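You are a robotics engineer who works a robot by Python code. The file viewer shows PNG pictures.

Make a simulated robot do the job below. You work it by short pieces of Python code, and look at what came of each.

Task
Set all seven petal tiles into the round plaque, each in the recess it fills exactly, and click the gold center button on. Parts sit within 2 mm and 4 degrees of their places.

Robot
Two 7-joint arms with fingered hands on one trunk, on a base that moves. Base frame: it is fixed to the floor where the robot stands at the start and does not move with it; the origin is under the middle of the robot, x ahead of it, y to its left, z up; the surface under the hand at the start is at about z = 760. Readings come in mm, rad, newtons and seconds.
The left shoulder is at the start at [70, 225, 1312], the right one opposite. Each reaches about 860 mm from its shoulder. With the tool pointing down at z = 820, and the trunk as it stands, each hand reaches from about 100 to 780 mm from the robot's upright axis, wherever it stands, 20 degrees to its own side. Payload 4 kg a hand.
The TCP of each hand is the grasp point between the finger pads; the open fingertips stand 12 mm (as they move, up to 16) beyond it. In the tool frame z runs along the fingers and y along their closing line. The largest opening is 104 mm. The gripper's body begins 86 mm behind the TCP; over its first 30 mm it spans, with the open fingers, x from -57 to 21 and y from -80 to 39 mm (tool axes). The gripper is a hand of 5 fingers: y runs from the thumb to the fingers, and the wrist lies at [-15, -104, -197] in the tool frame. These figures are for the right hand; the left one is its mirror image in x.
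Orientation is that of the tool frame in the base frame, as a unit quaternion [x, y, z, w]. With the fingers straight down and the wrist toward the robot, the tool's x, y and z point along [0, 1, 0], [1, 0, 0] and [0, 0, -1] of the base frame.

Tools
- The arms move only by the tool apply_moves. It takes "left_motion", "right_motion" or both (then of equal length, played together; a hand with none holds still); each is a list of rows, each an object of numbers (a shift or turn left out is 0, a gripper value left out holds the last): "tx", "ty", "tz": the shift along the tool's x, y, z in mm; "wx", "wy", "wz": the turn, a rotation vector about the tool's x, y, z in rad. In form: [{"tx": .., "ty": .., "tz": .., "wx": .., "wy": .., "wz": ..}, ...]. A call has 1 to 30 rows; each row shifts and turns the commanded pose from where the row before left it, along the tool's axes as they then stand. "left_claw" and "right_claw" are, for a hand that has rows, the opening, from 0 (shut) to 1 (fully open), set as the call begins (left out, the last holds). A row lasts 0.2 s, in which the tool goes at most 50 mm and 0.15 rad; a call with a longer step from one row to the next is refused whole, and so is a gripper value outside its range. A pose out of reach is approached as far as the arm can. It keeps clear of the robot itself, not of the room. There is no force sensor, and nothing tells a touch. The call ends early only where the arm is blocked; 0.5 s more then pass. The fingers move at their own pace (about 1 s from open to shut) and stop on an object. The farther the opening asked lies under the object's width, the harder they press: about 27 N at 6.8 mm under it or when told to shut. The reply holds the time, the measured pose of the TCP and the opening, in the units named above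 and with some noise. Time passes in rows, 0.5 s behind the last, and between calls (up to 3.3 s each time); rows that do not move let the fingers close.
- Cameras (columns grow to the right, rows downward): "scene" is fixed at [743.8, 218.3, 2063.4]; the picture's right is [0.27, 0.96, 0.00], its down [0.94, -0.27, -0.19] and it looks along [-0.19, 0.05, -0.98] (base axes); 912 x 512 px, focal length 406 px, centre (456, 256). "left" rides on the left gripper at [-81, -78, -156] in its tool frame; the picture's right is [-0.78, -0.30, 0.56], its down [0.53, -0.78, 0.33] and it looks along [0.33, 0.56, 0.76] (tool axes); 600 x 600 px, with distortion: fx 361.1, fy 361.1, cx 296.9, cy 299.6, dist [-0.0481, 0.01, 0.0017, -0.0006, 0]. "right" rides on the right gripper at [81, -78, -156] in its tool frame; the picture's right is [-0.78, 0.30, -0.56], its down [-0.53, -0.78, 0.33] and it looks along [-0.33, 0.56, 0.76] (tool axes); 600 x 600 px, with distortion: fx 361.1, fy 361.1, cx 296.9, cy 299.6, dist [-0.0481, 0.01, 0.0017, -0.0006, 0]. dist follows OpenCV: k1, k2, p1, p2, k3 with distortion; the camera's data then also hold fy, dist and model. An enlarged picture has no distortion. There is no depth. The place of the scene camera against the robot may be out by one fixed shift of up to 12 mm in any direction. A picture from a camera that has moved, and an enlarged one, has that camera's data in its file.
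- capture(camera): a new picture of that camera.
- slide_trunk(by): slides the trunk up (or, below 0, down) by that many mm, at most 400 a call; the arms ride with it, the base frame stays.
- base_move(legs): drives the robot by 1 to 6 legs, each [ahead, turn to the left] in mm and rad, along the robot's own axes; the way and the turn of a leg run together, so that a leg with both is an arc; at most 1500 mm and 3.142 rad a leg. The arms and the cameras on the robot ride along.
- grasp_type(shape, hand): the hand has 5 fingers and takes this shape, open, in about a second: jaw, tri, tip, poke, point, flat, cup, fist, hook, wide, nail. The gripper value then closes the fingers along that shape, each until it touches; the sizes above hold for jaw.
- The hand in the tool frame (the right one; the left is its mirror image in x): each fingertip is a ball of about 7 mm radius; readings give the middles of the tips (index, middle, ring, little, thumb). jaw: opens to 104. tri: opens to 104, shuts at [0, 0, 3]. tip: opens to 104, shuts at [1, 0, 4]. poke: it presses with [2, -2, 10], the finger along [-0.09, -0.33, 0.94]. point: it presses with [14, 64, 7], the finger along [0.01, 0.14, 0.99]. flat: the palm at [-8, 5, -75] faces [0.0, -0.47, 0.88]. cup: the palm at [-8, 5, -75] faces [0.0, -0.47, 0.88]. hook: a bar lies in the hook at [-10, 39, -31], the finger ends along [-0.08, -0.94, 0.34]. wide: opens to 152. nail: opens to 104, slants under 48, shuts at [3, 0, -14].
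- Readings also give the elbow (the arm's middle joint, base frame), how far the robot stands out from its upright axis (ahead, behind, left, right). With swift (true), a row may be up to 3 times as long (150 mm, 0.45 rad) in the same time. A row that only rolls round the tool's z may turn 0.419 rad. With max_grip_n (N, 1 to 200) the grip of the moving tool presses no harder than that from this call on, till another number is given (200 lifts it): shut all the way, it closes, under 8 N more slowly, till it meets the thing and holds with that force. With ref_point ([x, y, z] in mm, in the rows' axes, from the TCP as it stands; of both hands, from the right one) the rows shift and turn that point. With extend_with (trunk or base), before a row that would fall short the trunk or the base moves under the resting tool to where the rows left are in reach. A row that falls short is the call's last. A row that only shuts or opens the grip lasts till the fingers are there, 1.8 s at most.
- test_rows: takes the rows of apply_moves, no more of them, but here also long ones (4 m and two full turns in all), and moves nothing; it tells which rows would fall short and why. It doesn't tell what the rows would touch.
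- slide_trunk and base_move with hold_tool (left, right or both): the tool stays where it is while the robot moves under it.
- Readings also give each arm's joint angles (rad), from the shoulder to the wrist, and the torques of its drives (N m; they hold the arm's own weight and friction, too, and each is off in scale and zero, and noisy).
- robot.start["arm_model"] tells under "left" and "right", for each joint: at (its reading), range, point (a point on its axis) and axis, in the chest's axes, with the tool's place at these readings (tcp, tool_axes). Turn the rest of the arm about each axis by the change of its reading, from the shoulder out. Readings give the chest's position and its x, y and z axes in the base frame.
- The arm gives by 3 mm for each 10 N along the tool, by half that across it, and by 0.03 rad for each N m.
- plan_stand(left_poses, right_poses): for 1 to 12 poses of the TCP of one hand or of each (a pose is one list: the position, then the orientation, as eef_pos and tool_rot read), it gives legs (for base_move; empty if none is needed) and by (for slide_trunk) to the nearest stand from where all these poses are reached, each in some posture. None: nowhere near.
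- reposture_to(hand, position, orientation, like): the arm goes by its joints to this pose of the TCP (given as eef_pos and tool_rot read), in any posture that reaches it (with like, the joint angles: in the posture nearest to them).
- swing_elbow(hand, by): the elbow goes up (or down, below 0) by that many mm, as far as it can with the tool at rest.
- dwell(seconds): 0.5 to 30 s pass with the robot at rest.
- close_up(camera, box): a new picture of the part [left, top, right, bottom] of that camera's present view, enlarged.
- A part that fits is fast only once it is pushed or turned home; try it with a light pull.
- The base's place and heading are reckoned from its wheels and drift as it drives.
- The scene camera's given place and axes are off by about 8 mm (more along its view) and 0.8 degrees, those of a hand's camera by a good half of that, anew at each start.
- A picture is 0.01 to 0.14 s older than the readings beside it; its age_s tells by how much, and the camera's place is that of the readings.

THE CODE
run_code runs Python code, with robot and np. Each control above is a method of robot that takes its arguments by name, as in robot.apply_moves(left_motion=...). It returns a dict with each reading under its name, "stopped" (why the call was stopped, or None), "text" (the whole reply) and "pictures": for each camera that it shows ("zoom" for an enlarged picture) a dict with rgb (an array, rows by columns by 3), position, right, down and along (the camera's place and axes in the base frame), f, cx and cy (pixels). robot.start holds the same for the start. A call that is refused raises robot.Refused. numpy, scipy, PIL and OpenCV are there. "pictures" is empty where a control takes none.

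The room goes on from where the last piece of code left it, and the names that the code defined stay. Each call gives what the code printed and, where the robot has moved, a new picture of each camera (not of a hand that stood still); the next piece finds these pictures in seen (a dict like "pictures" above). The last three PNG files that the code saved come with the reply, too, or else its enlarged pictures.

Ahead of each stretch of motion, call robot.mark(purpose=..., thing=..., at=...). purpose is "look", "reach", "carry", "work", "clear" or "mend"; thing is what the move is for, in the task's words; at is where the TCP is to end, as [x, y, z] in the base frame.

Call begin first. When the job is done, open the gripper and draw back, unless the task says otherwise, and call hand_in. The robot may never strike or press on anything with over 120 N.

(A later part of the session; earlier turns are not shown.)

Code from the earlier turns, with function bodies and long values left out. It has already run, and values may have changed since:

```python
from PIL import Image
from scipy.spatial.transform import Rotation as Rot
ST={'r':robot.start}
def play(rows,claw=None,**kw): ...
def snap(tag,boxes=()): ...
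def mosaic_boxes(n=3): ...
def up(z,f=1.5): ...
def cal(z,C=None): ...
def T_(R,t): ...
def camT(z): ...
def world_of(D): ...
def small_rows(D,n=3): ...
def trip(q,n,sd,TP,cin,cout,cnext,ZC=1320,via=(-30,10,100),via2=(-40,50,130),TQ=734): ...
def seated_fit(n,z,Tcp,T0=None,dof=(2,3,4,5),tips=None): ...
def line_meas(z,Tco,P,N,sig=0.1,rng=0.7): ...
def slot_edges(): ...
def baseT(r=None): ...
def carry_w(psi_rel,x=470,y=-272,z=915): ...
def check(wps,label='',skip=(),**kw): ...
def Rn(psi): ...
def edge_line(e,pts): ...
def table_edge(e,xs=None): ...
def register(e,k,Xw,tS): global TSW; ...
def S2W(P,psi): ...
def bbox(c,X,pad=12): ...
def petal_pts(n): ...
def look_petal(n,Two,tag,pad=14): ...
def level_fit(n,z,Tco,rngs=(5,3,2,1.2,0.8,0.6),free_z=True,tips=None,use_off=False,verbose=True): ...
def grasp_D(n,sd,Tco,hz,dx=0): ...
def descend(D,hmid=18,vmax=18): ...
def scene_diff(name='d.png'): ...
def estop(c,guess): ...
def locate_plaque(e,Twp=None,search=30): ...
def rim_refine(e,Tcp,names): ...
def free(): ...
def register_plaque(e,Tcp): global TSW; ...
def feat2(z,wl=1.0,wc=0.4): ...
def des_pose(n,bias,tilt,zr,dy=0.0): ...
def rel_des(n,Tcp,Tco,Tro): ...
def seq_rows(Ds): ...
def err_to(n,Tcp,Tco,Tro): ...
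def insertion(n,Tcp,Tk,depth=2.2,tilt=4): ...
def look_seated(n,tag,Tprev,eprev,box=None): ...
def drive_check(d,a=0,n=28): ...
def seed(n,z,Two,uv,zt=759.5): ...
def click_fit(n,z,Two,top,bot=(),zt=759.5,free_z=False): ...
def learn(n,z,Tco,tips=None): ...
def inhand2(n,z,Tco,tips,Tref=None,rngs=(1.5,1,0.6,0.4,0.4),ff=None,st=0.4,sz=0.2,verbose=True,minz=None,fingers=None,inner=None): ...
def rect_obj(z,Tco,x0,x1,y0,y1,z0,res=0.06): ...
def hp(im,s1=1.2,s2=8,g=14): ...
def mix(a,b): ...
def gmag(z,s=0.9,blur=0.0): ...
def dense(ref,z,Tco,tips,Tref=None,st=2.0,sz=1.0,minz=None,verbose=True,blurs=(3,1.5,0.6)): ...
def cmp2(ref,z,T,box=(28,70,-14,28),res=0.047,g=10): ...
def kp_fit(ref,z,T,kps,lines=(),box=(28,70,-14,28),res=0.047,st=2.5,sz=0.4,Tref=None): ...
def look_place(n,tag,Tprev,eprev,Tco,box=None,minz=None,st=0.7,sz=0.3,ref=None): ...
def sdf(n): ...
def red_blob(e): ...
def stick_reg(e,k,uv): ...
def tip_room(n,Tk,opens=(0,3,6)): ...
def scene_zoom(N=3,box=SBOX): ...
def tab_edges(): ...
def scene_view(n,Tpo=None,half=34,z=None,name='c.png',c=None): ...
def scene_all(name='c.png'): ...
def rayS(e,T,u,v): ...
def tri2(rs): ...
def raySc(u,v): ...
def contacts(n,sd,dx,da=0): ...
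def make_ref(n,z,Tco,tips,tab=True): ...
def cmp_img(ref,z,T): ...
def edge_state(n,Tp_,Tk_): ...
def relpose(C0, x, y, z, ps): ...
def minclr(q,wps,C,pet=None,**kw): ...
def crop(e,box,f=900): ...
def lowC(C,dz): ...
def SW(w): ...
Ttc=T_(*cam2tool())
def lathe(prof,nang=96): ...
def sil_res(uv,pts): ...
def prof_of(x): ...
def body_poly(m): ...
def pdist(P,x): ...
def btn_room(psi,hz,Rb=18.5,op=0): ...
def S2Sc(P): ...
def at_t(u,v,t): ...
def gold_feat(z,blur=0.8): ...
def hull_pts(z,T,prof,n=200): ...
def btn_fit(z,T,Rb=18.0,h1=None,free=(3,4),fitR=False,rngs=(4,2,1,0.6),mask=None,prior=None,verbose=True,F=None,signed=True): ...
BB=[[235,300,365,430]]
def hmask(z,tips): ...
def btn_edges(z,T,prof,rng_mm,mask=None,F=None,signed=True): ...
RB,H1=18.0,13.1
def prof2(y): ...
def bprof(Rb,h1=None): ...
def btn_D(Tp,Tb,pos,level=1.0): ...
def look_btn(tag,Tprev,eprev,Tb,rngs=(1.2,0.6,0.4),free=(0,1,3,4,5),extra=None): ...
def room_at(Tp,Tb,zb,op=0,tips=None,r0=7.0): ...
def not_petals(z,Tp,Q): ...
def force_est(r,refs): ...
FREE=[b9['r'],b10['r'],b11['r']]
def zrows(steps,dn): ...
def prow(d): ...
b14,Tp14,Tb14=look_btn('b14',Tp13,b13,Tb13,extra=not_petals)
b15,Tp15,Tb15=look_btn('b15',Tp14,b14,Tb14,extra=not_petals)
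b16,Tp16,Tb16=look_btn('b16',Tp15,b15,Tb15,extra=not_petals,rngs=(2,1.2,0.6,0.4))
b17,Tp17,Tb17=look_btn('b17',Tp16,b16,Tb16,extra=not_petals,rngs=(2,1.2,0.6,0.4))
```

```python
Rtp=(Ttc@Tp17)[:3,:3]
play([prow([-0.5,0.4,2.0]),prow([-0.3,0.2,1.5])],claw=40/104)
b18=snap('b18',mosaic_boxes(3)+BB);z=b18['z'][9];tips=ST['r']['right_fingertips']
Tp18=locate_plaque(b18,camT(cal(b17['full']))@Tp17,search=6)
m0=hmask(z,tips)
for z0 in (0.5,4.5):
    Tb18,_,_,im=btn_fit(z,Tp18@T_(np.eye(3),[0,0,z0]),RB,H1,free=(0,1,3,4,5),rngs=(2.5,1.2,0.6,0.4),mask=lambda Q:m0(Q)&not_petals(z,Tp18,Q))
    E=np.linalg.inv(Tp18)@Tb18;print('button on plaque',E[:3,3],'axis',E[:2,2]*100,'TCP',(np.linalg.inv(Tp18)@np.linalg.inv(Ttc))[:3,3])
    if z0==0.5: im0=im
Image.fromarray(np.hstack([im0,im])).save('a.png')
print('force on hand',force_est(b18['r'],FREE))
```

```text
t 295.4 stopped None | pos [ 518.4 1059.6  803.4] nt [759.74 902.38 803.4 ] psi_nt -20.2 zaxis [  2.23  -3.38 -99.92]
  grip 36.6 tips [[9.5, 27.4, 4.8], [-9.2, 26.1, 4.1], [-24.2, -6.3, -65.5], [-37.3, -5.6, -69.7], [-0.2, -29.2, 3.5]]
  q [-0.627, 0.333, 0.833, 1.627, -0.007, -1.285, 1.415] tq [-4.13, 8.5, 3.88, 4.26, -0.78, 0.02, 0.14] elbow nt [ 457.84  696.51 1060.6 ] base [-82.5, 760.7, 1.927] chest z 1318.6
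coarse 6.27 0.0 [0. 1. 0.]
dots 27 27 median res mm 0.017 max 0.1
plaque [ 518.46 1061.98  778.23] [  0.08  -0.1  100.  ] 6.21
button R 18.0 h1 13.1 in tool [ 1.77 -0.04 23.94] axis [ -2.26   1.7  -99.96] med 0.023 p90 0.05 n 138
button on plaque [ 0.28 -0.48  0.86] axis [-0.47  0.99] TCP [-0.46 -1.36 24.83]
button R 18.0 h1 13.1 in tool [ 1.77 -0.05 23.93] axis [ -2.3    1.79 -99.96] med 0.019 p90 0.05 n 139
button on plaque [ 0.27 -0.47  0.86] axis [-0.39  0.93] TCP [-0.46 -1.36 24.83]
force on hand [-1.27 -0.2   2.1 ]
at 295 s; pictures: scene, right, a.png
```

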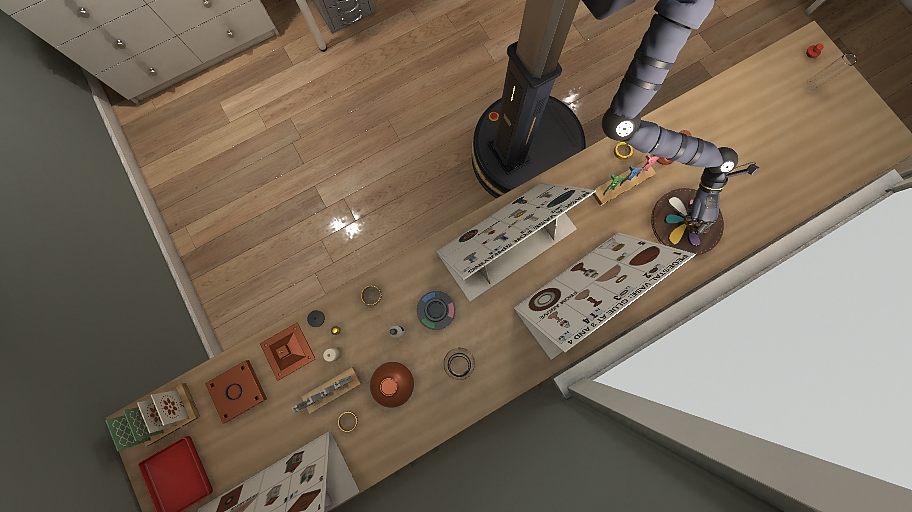

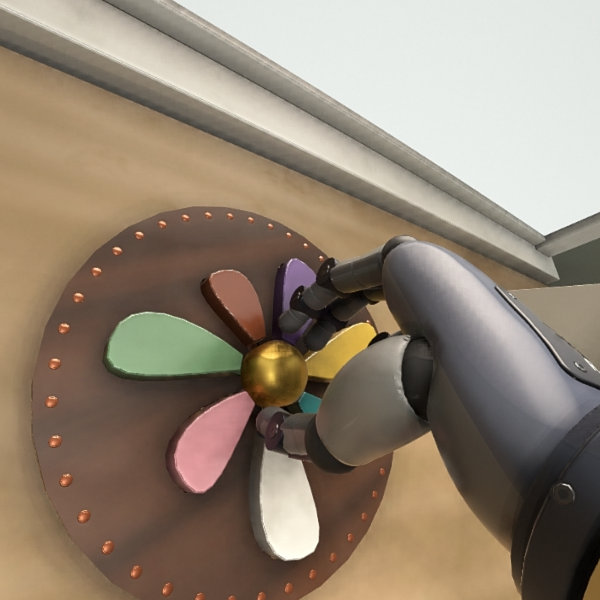

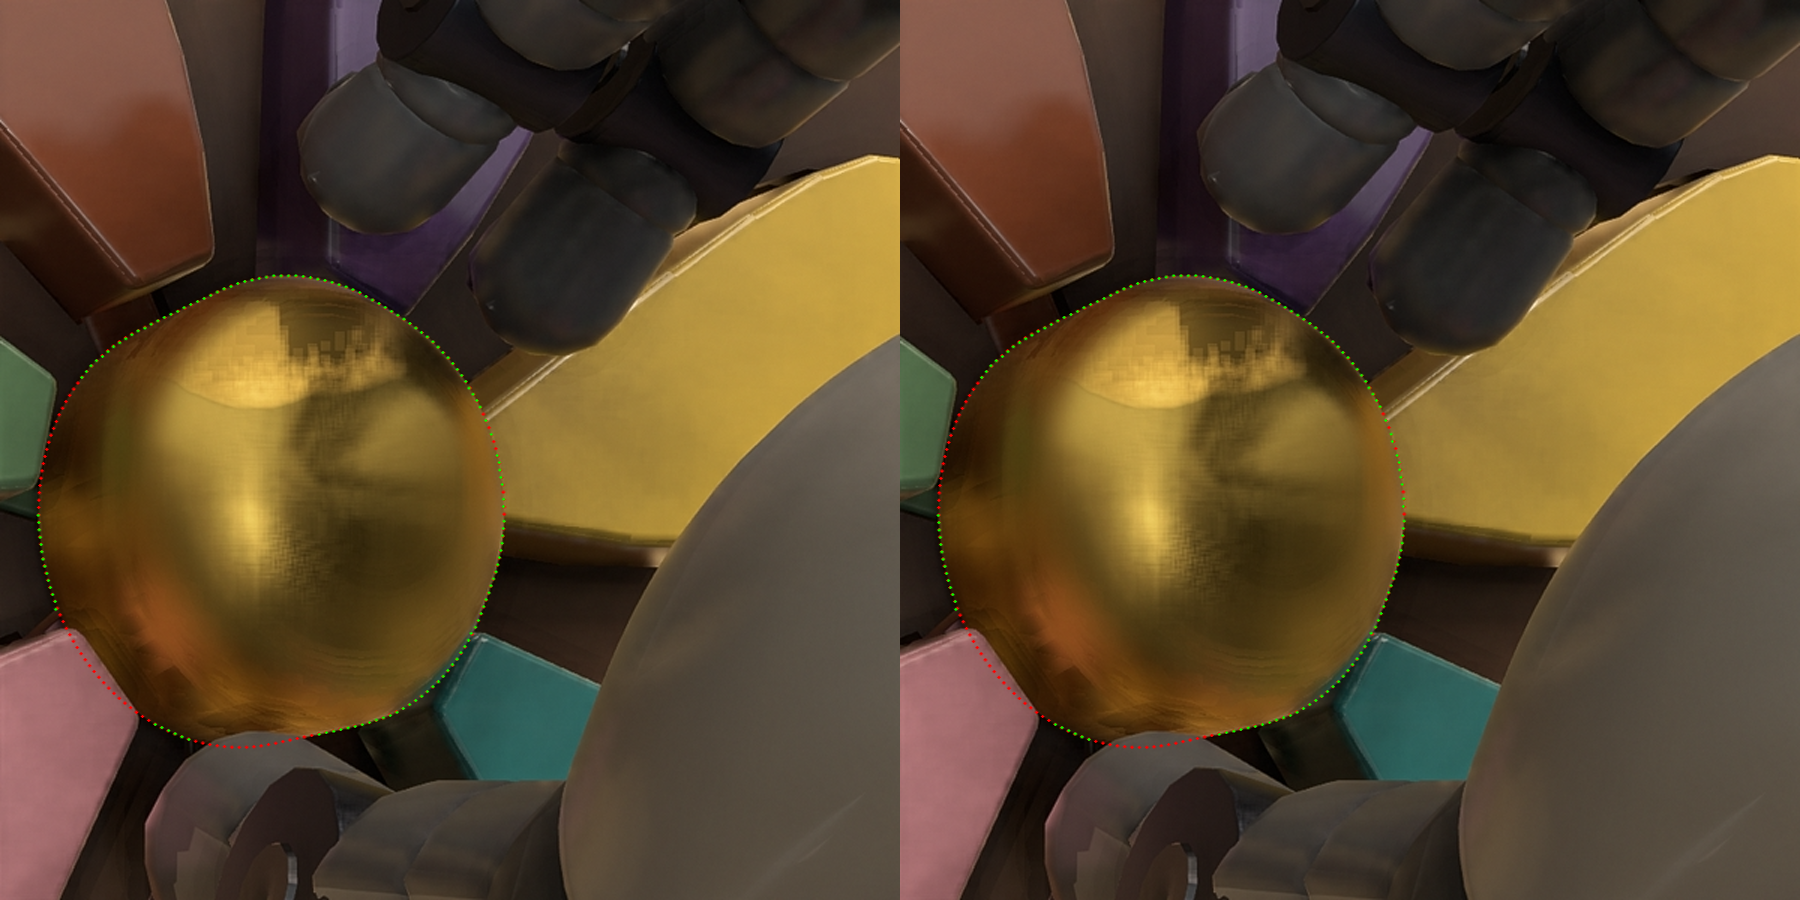

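```python
def tool_D(Tp,pos,level=1.0):
    W=np.linalg.inv(Tp)@np.linalg.inv(Ttc);w=np.cross(W[:3,2],[0,0,-1.])*level
    return np.linalg.inv(W)@T_(Rot.from_rotvec(w).as_matrix()@W[:3,:3],np.array(pos,float))
D=tool_D(Tp18,[0.1,-0.2,34.0])
pg,_=world_of(D)
robot.mark(purpose='work',thing='gold center button',at=[float(v) for v in pg-[0,0,4]])
play(small_rows(D,2))
play([dict()],claw=10/104,max_grip_n=25)
b19,Tp19,Tb19=look_btn('b19',Tp18,b18,np.linalg.inv(Ttc)@np.linalg.inv(D)@Ttc@Tb18,extra=not_petals,rngs=(2.5,1.2,0.6,0.4))
print('force on hand',force_est(b19['r'],FREE))
```

```text
t 296.3 stopped None | pos [ 518.1 1061.3  812.8] nt [759.86 904.1  812.8 ] psi_nt -20.2 zaxis [  -0.13    0.15 -100.  ]
  grip 40.6 tips [[9.1, 26.9, 4.7], [-9.0, 27.7, 4.3], [-25.6, -7.8, -55.8], [-37.1, -8.9, -62.0], [-0.2, -29.2, 3.5]]
  q [-0.642, 0.33, 0.866, 1.655, 0.042, -1.279, 1.396] tq [-4.57, 7.93, 3.81, 5.24, -0.77, -0.01, 0.09] elbow nt [ 458.96  691.9  1064.6 ] base [-82.5, 760.7, 1.927] chest z 1318.6
t 297.8 stopped None | pos [ 517.6 1060.8  812.7] nt [759.25 903.74 812.7 ] psi_nt -20.2 zaxis [   0.    0. -100.]
  grip 9.8 tips [[7.7, 9.7, 3.2], [-9.0, 9.3, 2.9], [-25.6, -7.8, -55.8], [-36.0, -7.5, -63.3], [1.3, -6.8, 0.7]]
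  q [-0.642, 0.328, 0.866, 1.656, 0.04, -1.281, 1.396] tq [-4.07, 8.17, 3.89, 4.95, -0.73, 0.02, 0.12] elbow nt [ 455.32  693.01 1063.4 ] base [-82.5, 760.7, 1.927] chest z 1318.6
coarse 6.94 0.0 [ 1. -1.  0.]
dots 32 32 median res mm 0.015 max 0.11
plaque [ 518.84 1061.59  779.3 ] [  0.     0.02 100.  ] 6.34
button R 18.0 h1 13.1 in tool [-1.29  0.39 33.49] axis [  3.14  -2.27 -99.92] med 0.034 p90 0.08 n 77
button on plaque [ 0.35 -0.71  0.79] axis [-1.38  3.53] | TCP [ 0.3   0.62 34.28] psi -26.0
force on hand [ 0.01 -0.19  0.45]
at 298 s; pictures: scene, right, a.png
```

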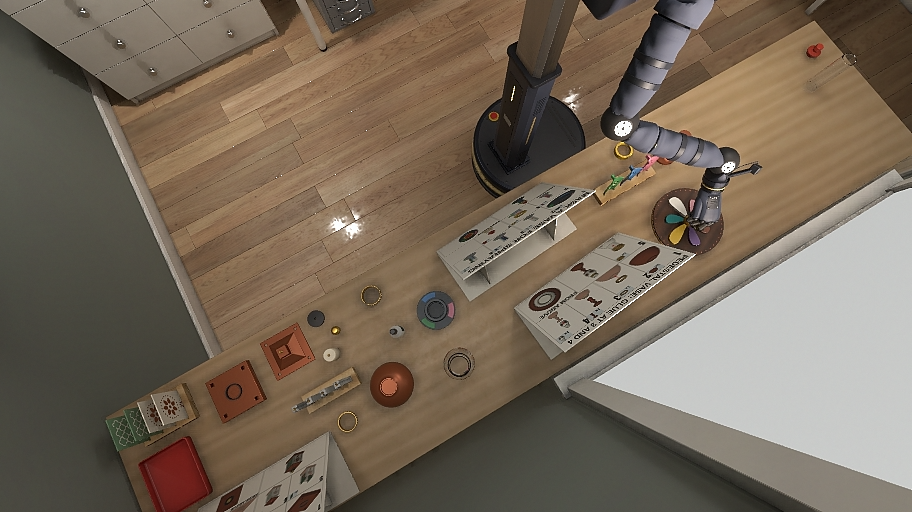

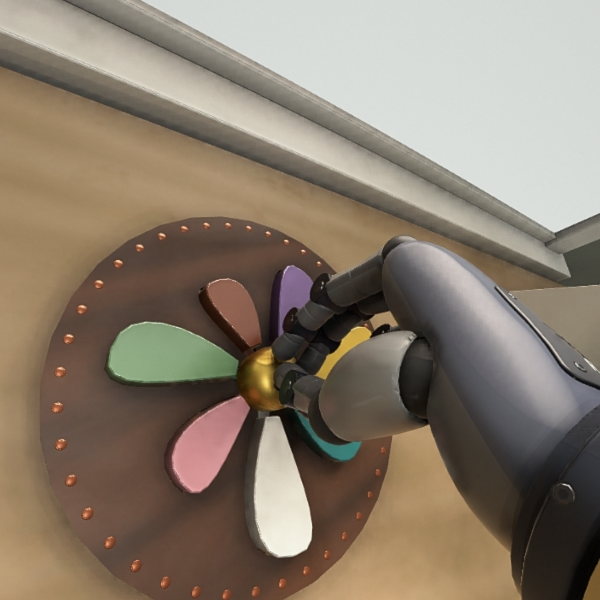

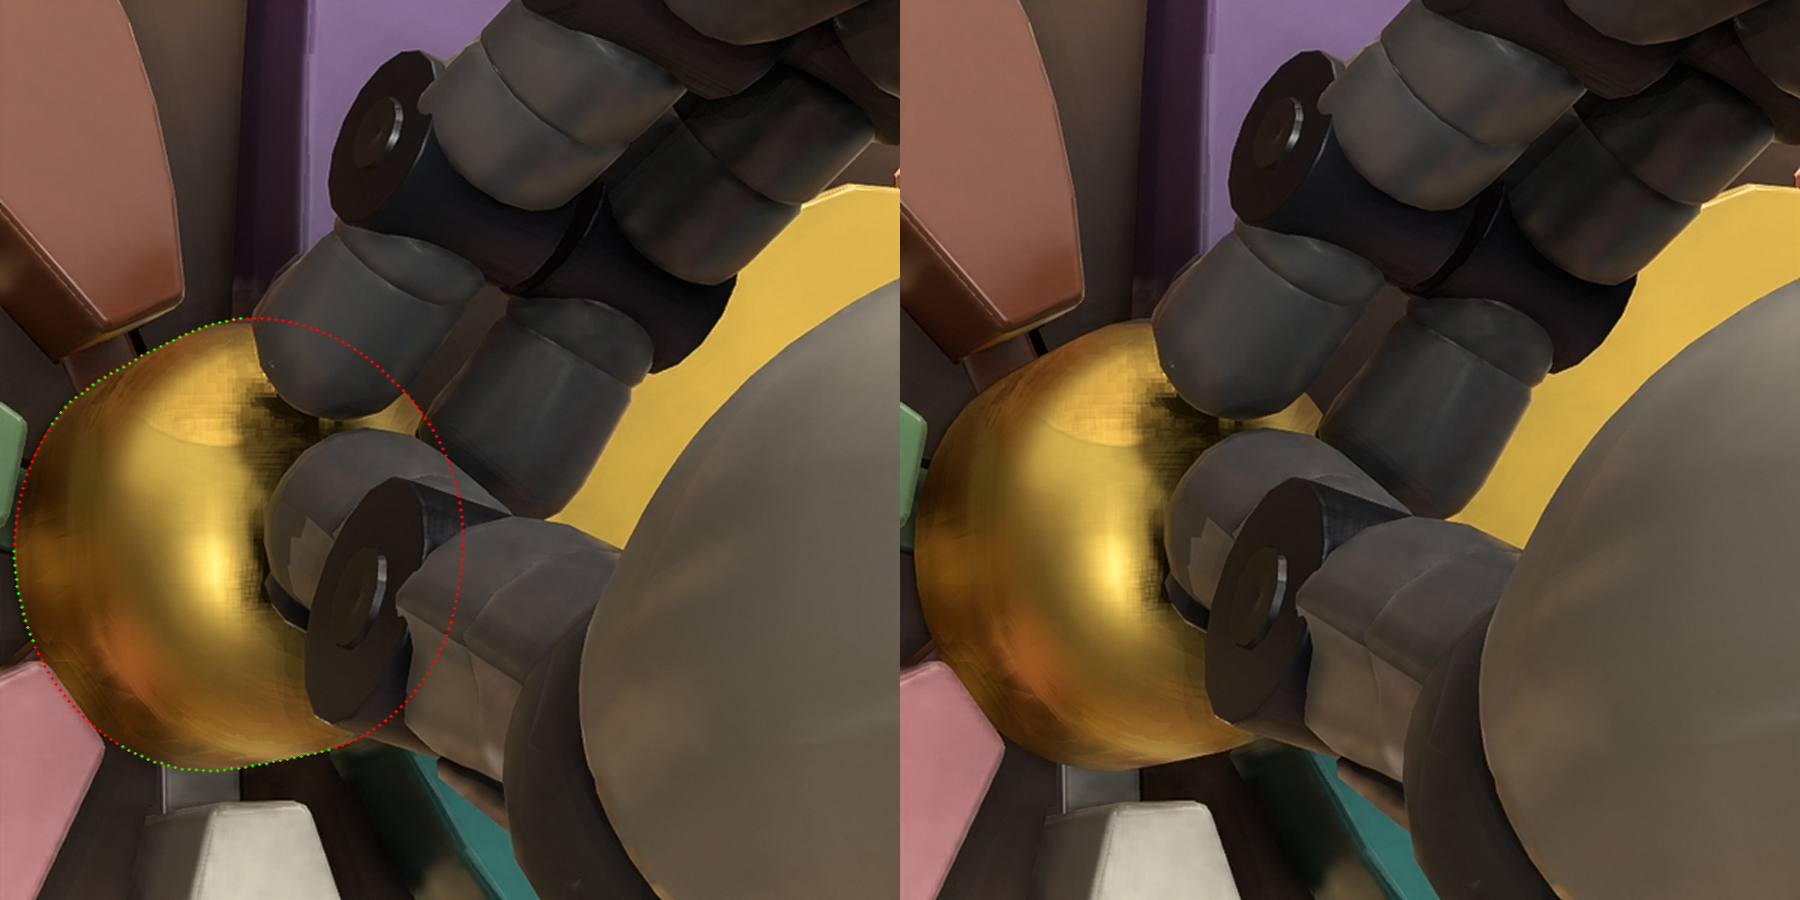

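```python
Rtp=(Ttc@Tp19)[:3,:3]
sh=Rtp.T@np.array([-1.0,-0.8,0]);print(sh)
PRESS=[[sh[0],sh[1],-2.5],[-0.2,-0.4,-2.5],[-0.3,-0.6,-3],[-0.3,-0.6,-3],[-0.3,-0.6,-3],[-0.3,-0.6,-3]]
play([prow(d_) for d_ in PRESS])
BB=[[225,305,355,435]]
b20,Tp20,Tb20=look_btn('b20',Tp19,b19,np.linalg.inv(Ttc)@T_(np.eye(3),[1,0.8,-3.5])@Ttc@Tp19@T_(np.eye(3),[0.3,-0.5,0.6]),extra=not_petals,rngs=(2,1.2,0.6,0.4),free=(3,4,5))
print('force on hand',force_est(b20['r'],[b18['r'],b19['r']]+FREE))
```

```text
[-1.   -0.81  0.  ]
t 299.5 stopped None | pos [ 518.9 1061.   808. ] nt [760.56 903.62 808.  ] psi_nt -19.9 zaxis [  1.19   1.07 -99.99]
  grip 9.4 tips [[9.2, 12.2, 4.2], [-9.3, 12.0, 3.0], [-25.6, -7.8, -55.8], [-36.3, -7.7, -62.4], [-0.3, -12.1, 2.4]]
  q [-0.646, 0.33, 0.852, 1.637, 0.03, -1.25, 1.417] tq [-5.03, -0.92, -1.75, -1.16, 1.71, -1.06, -0.23] elbow nt [ 457.14  692.04 1063.8 ] base [-82.5, 760.7, 1.927] chest z 1317.7
coarse 6.75 0.0 [0. 1. 0.]
dots 30 30 median res mm 0.015 max 0.08
plaque [ 519.21 1061.52  778.01] [ -0.03  -0.01 100.  ] 6.19
button R 18.0 h1 13.1 in tool [-0.32 -0.37 31.14] axis [  -0.     -0.17 -100.  ] med 0.045 p90 0.17 n 70
button on plaque [ 0.18 -0.22 -0.36] axis [-1.4  -0.77] | TCP [ 0.22 -0.24 30.79] psi -25.7
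force on hand [ 2.66  1.51 21.67]
at 299 s; pictures: scene, right, a.png
```

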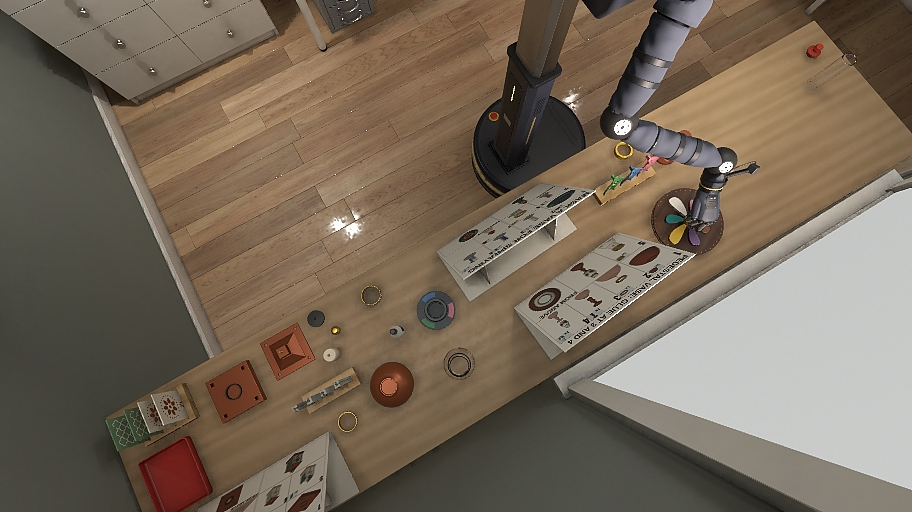

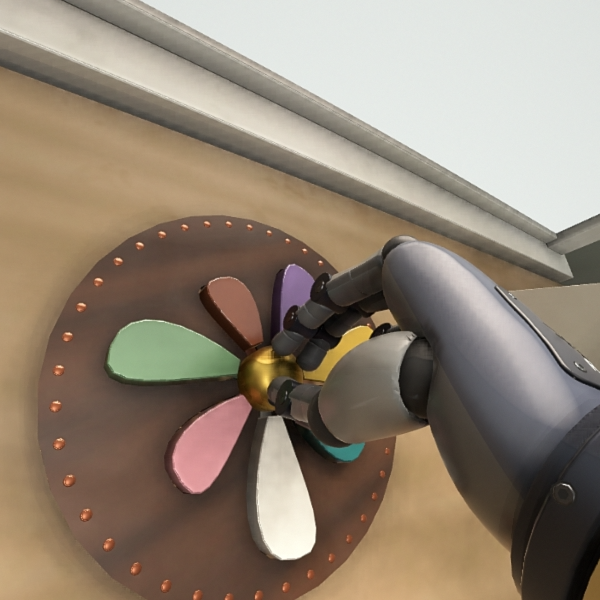

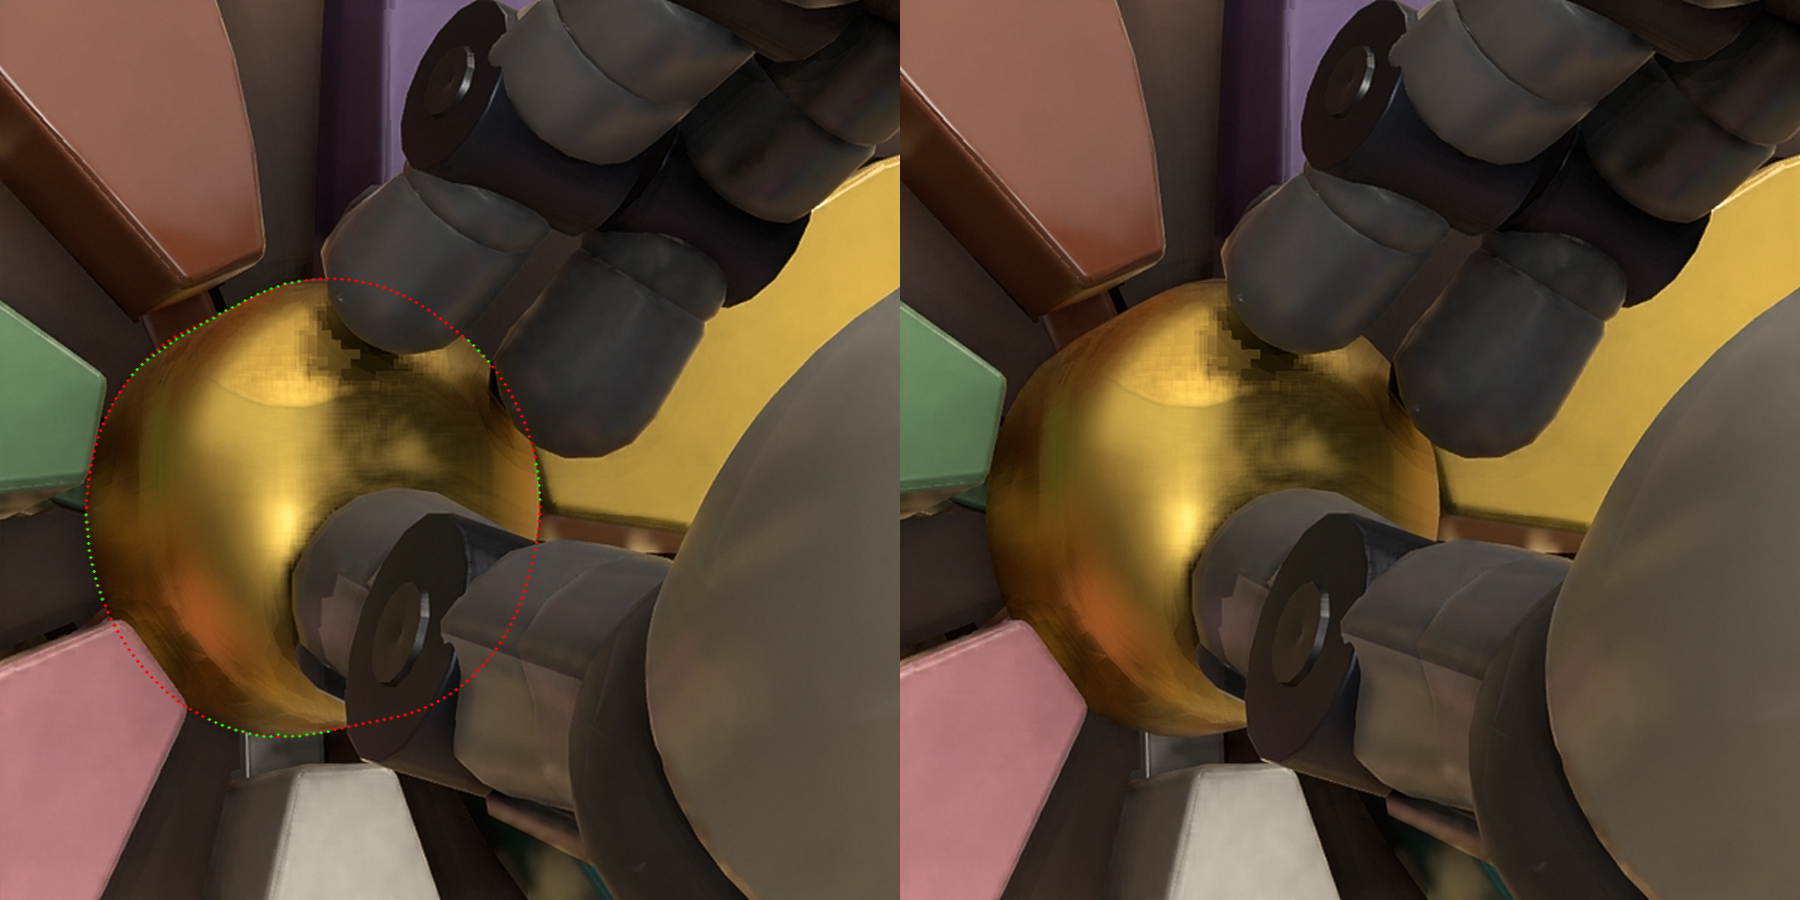

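```python
def upright_fit(e,Tp,z0=0.3,rngs=(1.5,0.6,0.4)):
    z=e['z'][9];m0=hmask(z,e['r']['right_fingertips'])
    T,_,_,im=btn_fit(z,Tp@T_(np.eye(3),[0,0,z0]),RB,H1,free=(3,4,5),rngs=rngs,mask=lambda Q:m0(Q)&not_petals(z,Tp,Q))
    print('  upright fit',e['tag'],(np.linalg.inv(Tp)@T)[:3,3]);return T,im
for e_,T_p in ((b18,Tp18),(b19,Tp19),(b20,Tp20)): upright_fit(e_,T_p)
Rtp=(Ttc@Tp20)[:3,:3]
play([prow([0.5,1.0,5]),prow([0.5,1.0,5]),prow([0.4,0.8,4.5]),prow([0,0,2])])
b21=snap('b21',mosaic_boxes(3)+BB);Tp21=locate_plaque(b21,camT(cal(b20['full']))@Tp20,search=6)
Tb21,im=upright_fit(b21,Tp21);print('TCP',(np.linalg.inv(Tp21)@np.linalg.inv(Ttc))[:3,3])
Image.fromarray(np.hstack([im,up(b21['z'][9])])).save('a.png')
print('force on hand',force_est(b21['r'],[b18['r'],b19['r']]+FREE))
```

```text
button R 18.0 h1 13.1 in tool [ 1.84 -0.1  23.9 ] axis [ -3.12   2.37 -99.92] med 0.021 p90 0.04 n 141
  upright fit b18 [ 0.23 -0.39  0.89]
button R 18.0 h1 13.1 in tool [-1.1   0.29 33.68] axis [  -0.     -0.17 -100.  ] med 0.034 p90 0.13 n 76
  upright fit b19 [ 0.29 -0.51  0.6 ]
button R 18.0 h1 13.1 in tool [-0.46 -0.35 31.35] axis [  1.05   1.04 -99.99] med 0.024 p90 0.11 n 70
  upright fit b20 [ 0.17 -0.37 -0.56]
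t 300.7 stopped None | pos [ 517.7 1060.5  811. ] nt [759.28 903.42 811.  ] psi_nt -20.2 zaxis [   0.02    0.28 -100.  ]
  grip 7.7 tips [[9.2, 12.2, 4.2], [-7.5, 14.2, 5.0], [-25.6, -7.8, -55.8], [-36.3, -7.7, -62.4], [-0.1, -12.9, 2.9]]
  q [-0.649, 0.332, 0.859, 1.656, 0.044, -1.279, 1.407] tq [-3.81, 8.26, 4.06, 4.6, -0.73, 0.06, 0.07] elbow nt [ 459.3   692.02 1067.5 ] base [-82.5, 760.7, 1.927] chest z 1315.7
coarse 6.89 0.0 [1. 0. 0.]
dots 32 32 median res mm 0.016 max 0.1
plaque [ 520.32 1061.6   778.63] [ -0.07  -0.07 100.  ] 6.25
button R 18.0 h1 13.1 in tool [-0.51  0.69 33.73] axis [  -0.05   -0.18 -100.  ] med 0.033 p90 0.12 n 74
  upright fit b21 [ 0.17 -0.37 -0.57]
TCP [-0.33  0.29 33.15]
force on hand [-0.33 -0.26  0.79]
at 301 s; pictures: scene, a.png
```

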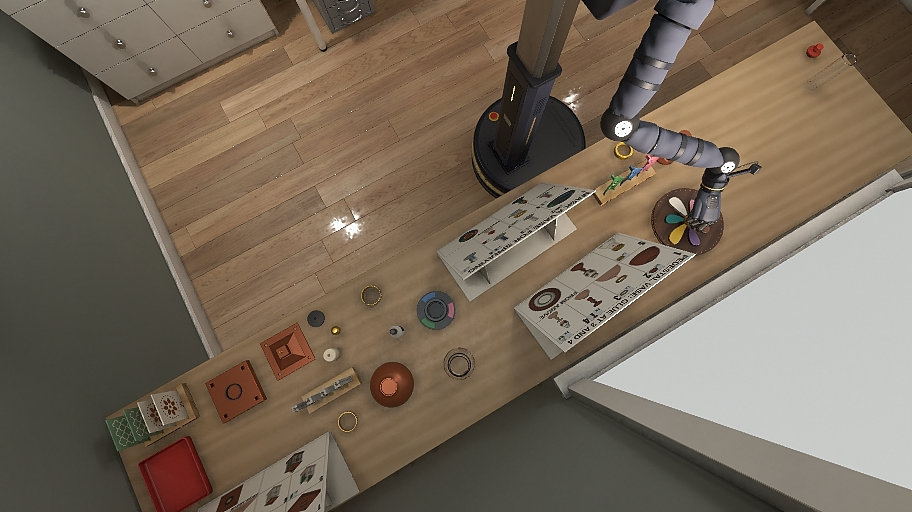

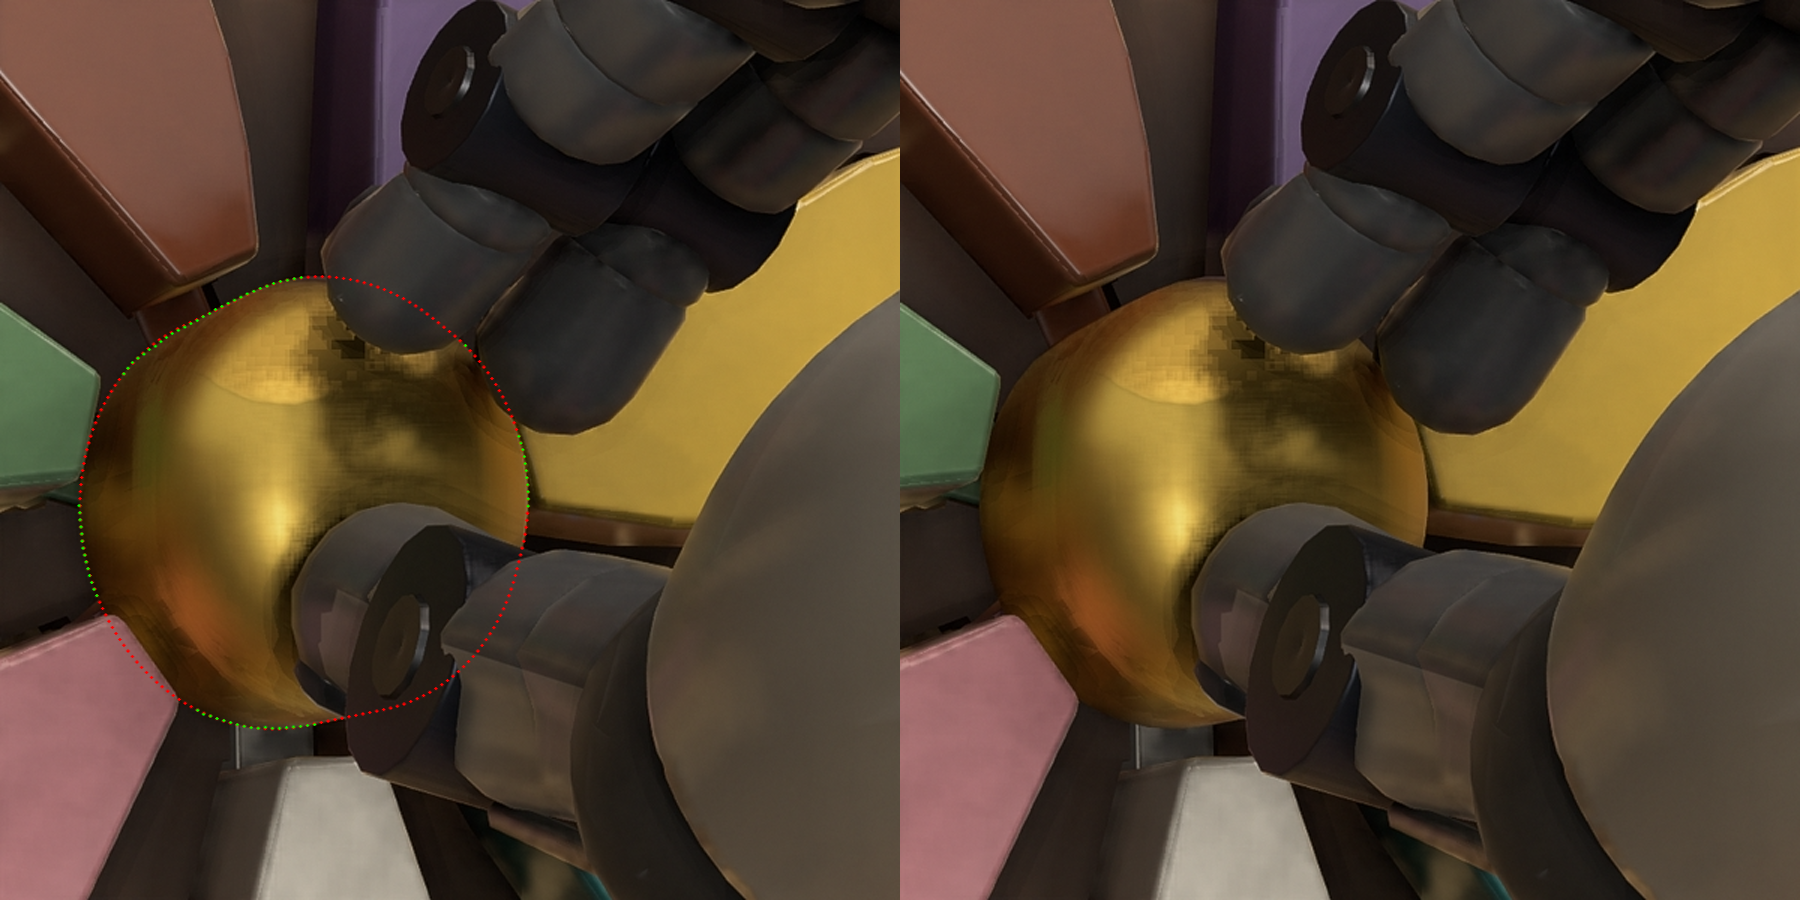

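```python
D=tool_D(Tp21,[0.2,-0.2,22.5],level=1)
pg,_=world_of(D)
robot.mark(purpose='work',thing='gold center button',at=[float(v) for v in pg])
play([dict()]+small_rows(D,3),claw=40/104)
b22=snap('b22',mosaic_boxes(3)+BB);Tp22=locate_plaque(b22,camT(cal(b21['full']))@Tp21,search=6)
Tb22,im=upright_fit(b22,Tp22,-0.4);print('TCP',(np.linalg.inv(Tp22)@np.linalg.inv(Ttc))[:3,3])
Image.fromarray(np.hstack([im,up(b22['z'][9])])).save('a.png')
FREE2=[b18['r'],b19['r'],b21['r']]+FREE
print('force on hand',force_est(b22['r'],FREE2))
```

```text
t 302.4 stopped None | pos [ 518.9 1061.8  802.9] nt [760.76 904.39 802.9 ] psi_nt -20.2 zaxis [   0.02    0.28 -100.  ]
  grip 36.1 tips [[9.2, 27.5, 4.3], [-8.8, 27.2, 3.8], [-25.6, -7.8, -55.8], [-36.3, -7.7, -62.4], [0.4, -28.4, 3.3]]
  q [-0.634, 0.33, 0.848, 1.62, 0.03, -1.25, 1.41] tq [-4.0, 8.05, 3.64, 4.61, -0.84, 0.09, 0.11] elbow nt [ 457.51  695.56 1062.  ] base [-82.5, 760.7, 1.927] chest z 1315.9
coarse 7.09 0.0 [0. 0. 0.]
dots 28 28 median res mm 0.017 max 0.09
plaque [ 519.22 1061.36  778.27] [ -0.02  -0.17 100.  ] 6.26
button R 18.0 h1 13.1 in tool [-0.72 -0.69 23.27] axis [   0.03   -0.15 -100.  ] med 0.022 p90 0.08 n 135
  upright fit b22 [ 0.09 -0.25 -0.32]
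TCP [ 0.95  0.29 22.95]
force on hand [-0.92 -0.28  1.15]
at 302 s; pictures: scene, right, a.png
```

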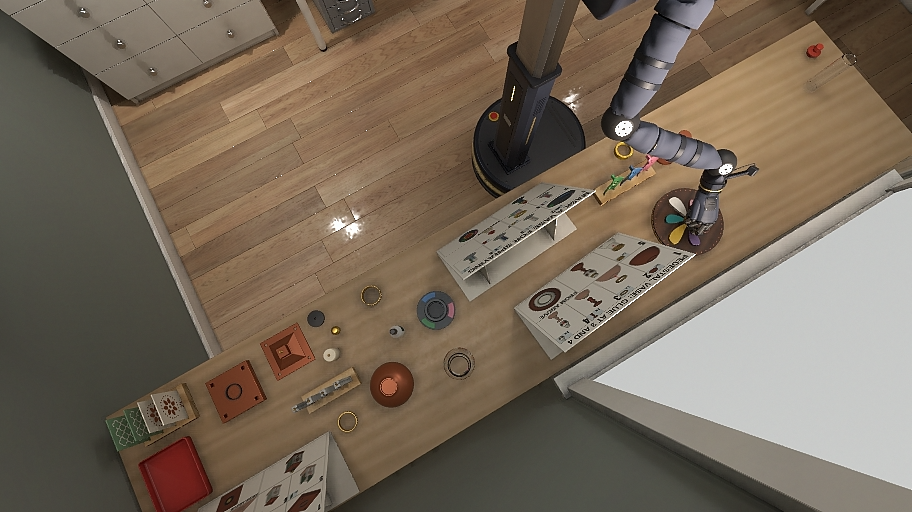

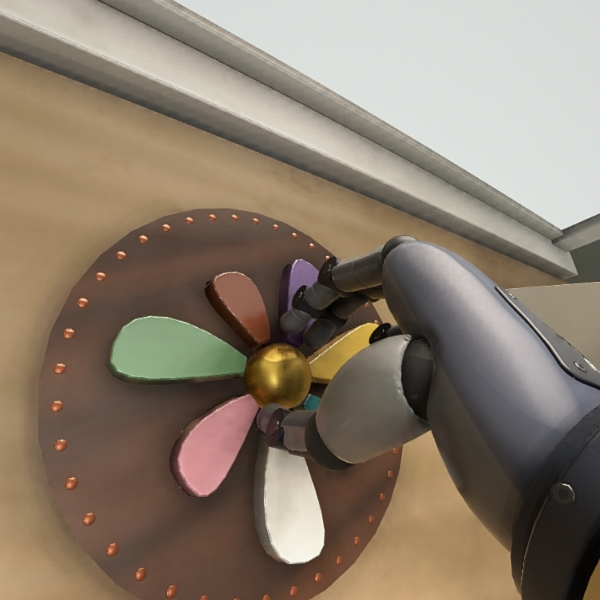

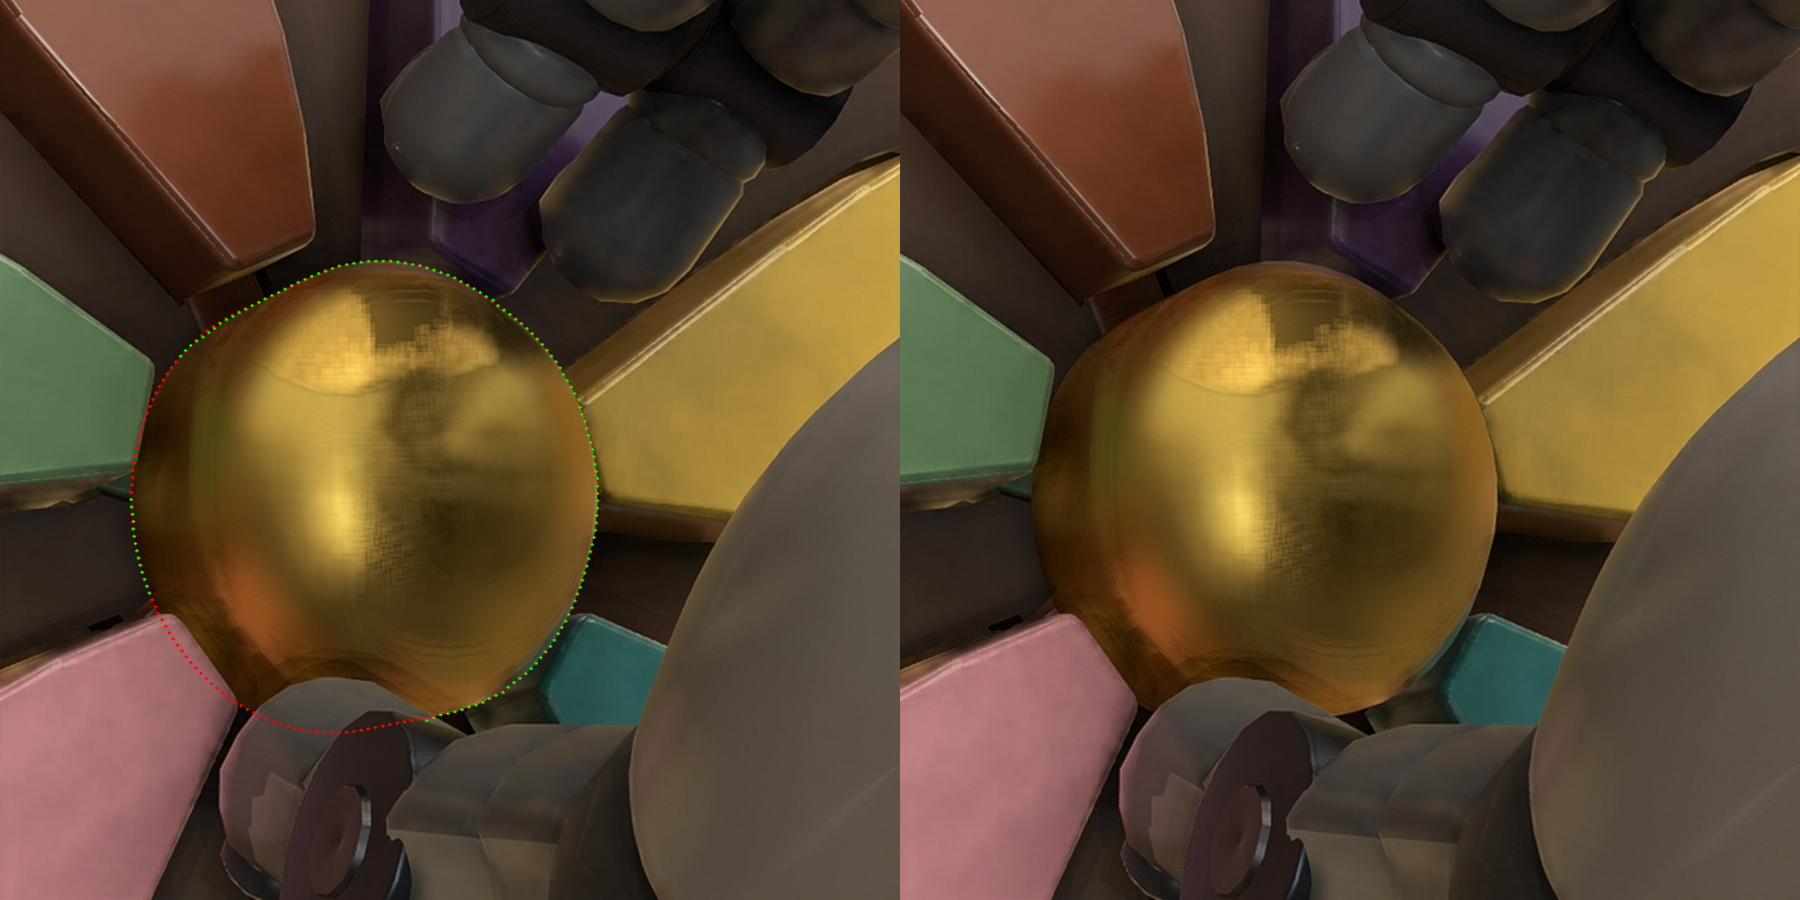

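```python
play([dict()],claw=0,max_grip_n=8)
b23=snap('b23',mosaic_boxes(3)+BB);Tp23=locate_plaque(b23,camT(cal(b22['full']))@Tp22,search=6)
Tb23,im0=upright_fit(b23,Tp23,-0.4);print('TCP',(np.linalg.inv(Tp23)@np.linalg.inv(Ttc))[:3,3]);print('force on hand',force_est(b23['r'],FREE2))
sc0=scene_zoom(3)
Rtp=(Ttc@Tp23)[:3,:3]
play([prow([0,0,1.2]),prow([0,0,1.2])])
b24=snap('b24',mosaic_boxes(3)+BB);Tp24=locate_plaque(b24,camT(cal(b23['full']))@Tp23,search=6)
Tb24,im=upright_fit(b24,Tp24,0);print('TCP',(np.linalg.inv(Tp24)@np.linalg.inv(Ttc))[:3,3]);print('force on hand',force_est(b24['r'],FREE2))
Image.fromarray(np.hstack([im0,im])).save('a.png')
```

```text
t 303.7 stopped None | pos [ 518.4 1061.8  802.7] nt [760.27 904.51 802.7 ] psi_nt -20.2 zaxis [   0.02    0.28 -100.  ]
  grip 21.7 tips [[9.2, 17.8, 4.4], [-8.6, 18.9, 4.6], [-24.8, -6.7, -58.7], [-36.7, -8.0, -64.4], [-0.4, -21.8, 2.7]]
  q [-0.634, 0.33, 0.848, 1.62, 0.03, -1.25, 1.41] tq [-4.12, 7.48, 3.9, 4.49, -0.62, -0.06, 0.04] elbow nt [ 457.51  695.56 1062.  ] base [-82.5, 760.7, 1.927] chest z 1317.9
coarse 6.94 0.0 [1. 0. 0.]
dots 30 30 median res mm 0.014 max 0.12
plaque [ 519.26 1061.34  778.32] [ -0.02  -0.18 100.  ] 6.26
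button R 18.0 h1 13.1 in tool [-0.64 -0.16 23.09] axis [   0.03   -0.15 -100.  ] med 0.036 p90 0.09 n 77
  upright fit b23 [ 0.08 -0.29 -0.4 ]
TCP [ 0.41  0.28 22.69]
force on hand [0.34 0.25 0.97]
t 304.3 stopped None | pos [ 518.1 1061.6  800.9] nt [759.93 904.39 800.9 ] psi_nt -20.2 zaxis [  -0.27    0.3  -100.  ]
  grip 21.2 tips [[9.2, 17.8, 4.4], [-8.2, 19.1, 3.4], [-24.6, -6.5, -61.6], [-36.0, -7.6, -67.5], [0.1, -21.2, 3.9]]
  q [-0.635, 0.328, 0.848, 1.623, 0.031, -1.253, 1.41] tq [-4.67, 8.21, 4.54, 5.23, -0.83, -0.14, 0.02] elbow nt [ 457.51  695.56 1062.  ] base [-82.5, 760.7, 1.927] chest z 1316.7
coarse 6.94 0.0 [1. 1. 0.]
dots 30 30 median res mm 0.019 max 0.13
plaque [ 519.08 1062.11  777.98] [ -0.02  -0.06 100.  ] 6.38
button R 18.0 h1 13.1 in tool [-0.52  0.14 23.35] axis [  -0.01   -0.3  -100.  ] med 0.038 p90 0.1 n 75
  upright fit b24 [ 0.08 -0.3  -0.39]
TCP [ 0.12  0.23 22.96]
force on hand [ 1.13  0.98 -2.4 ]
at 304 s; pictures: scene, right, a.png
```

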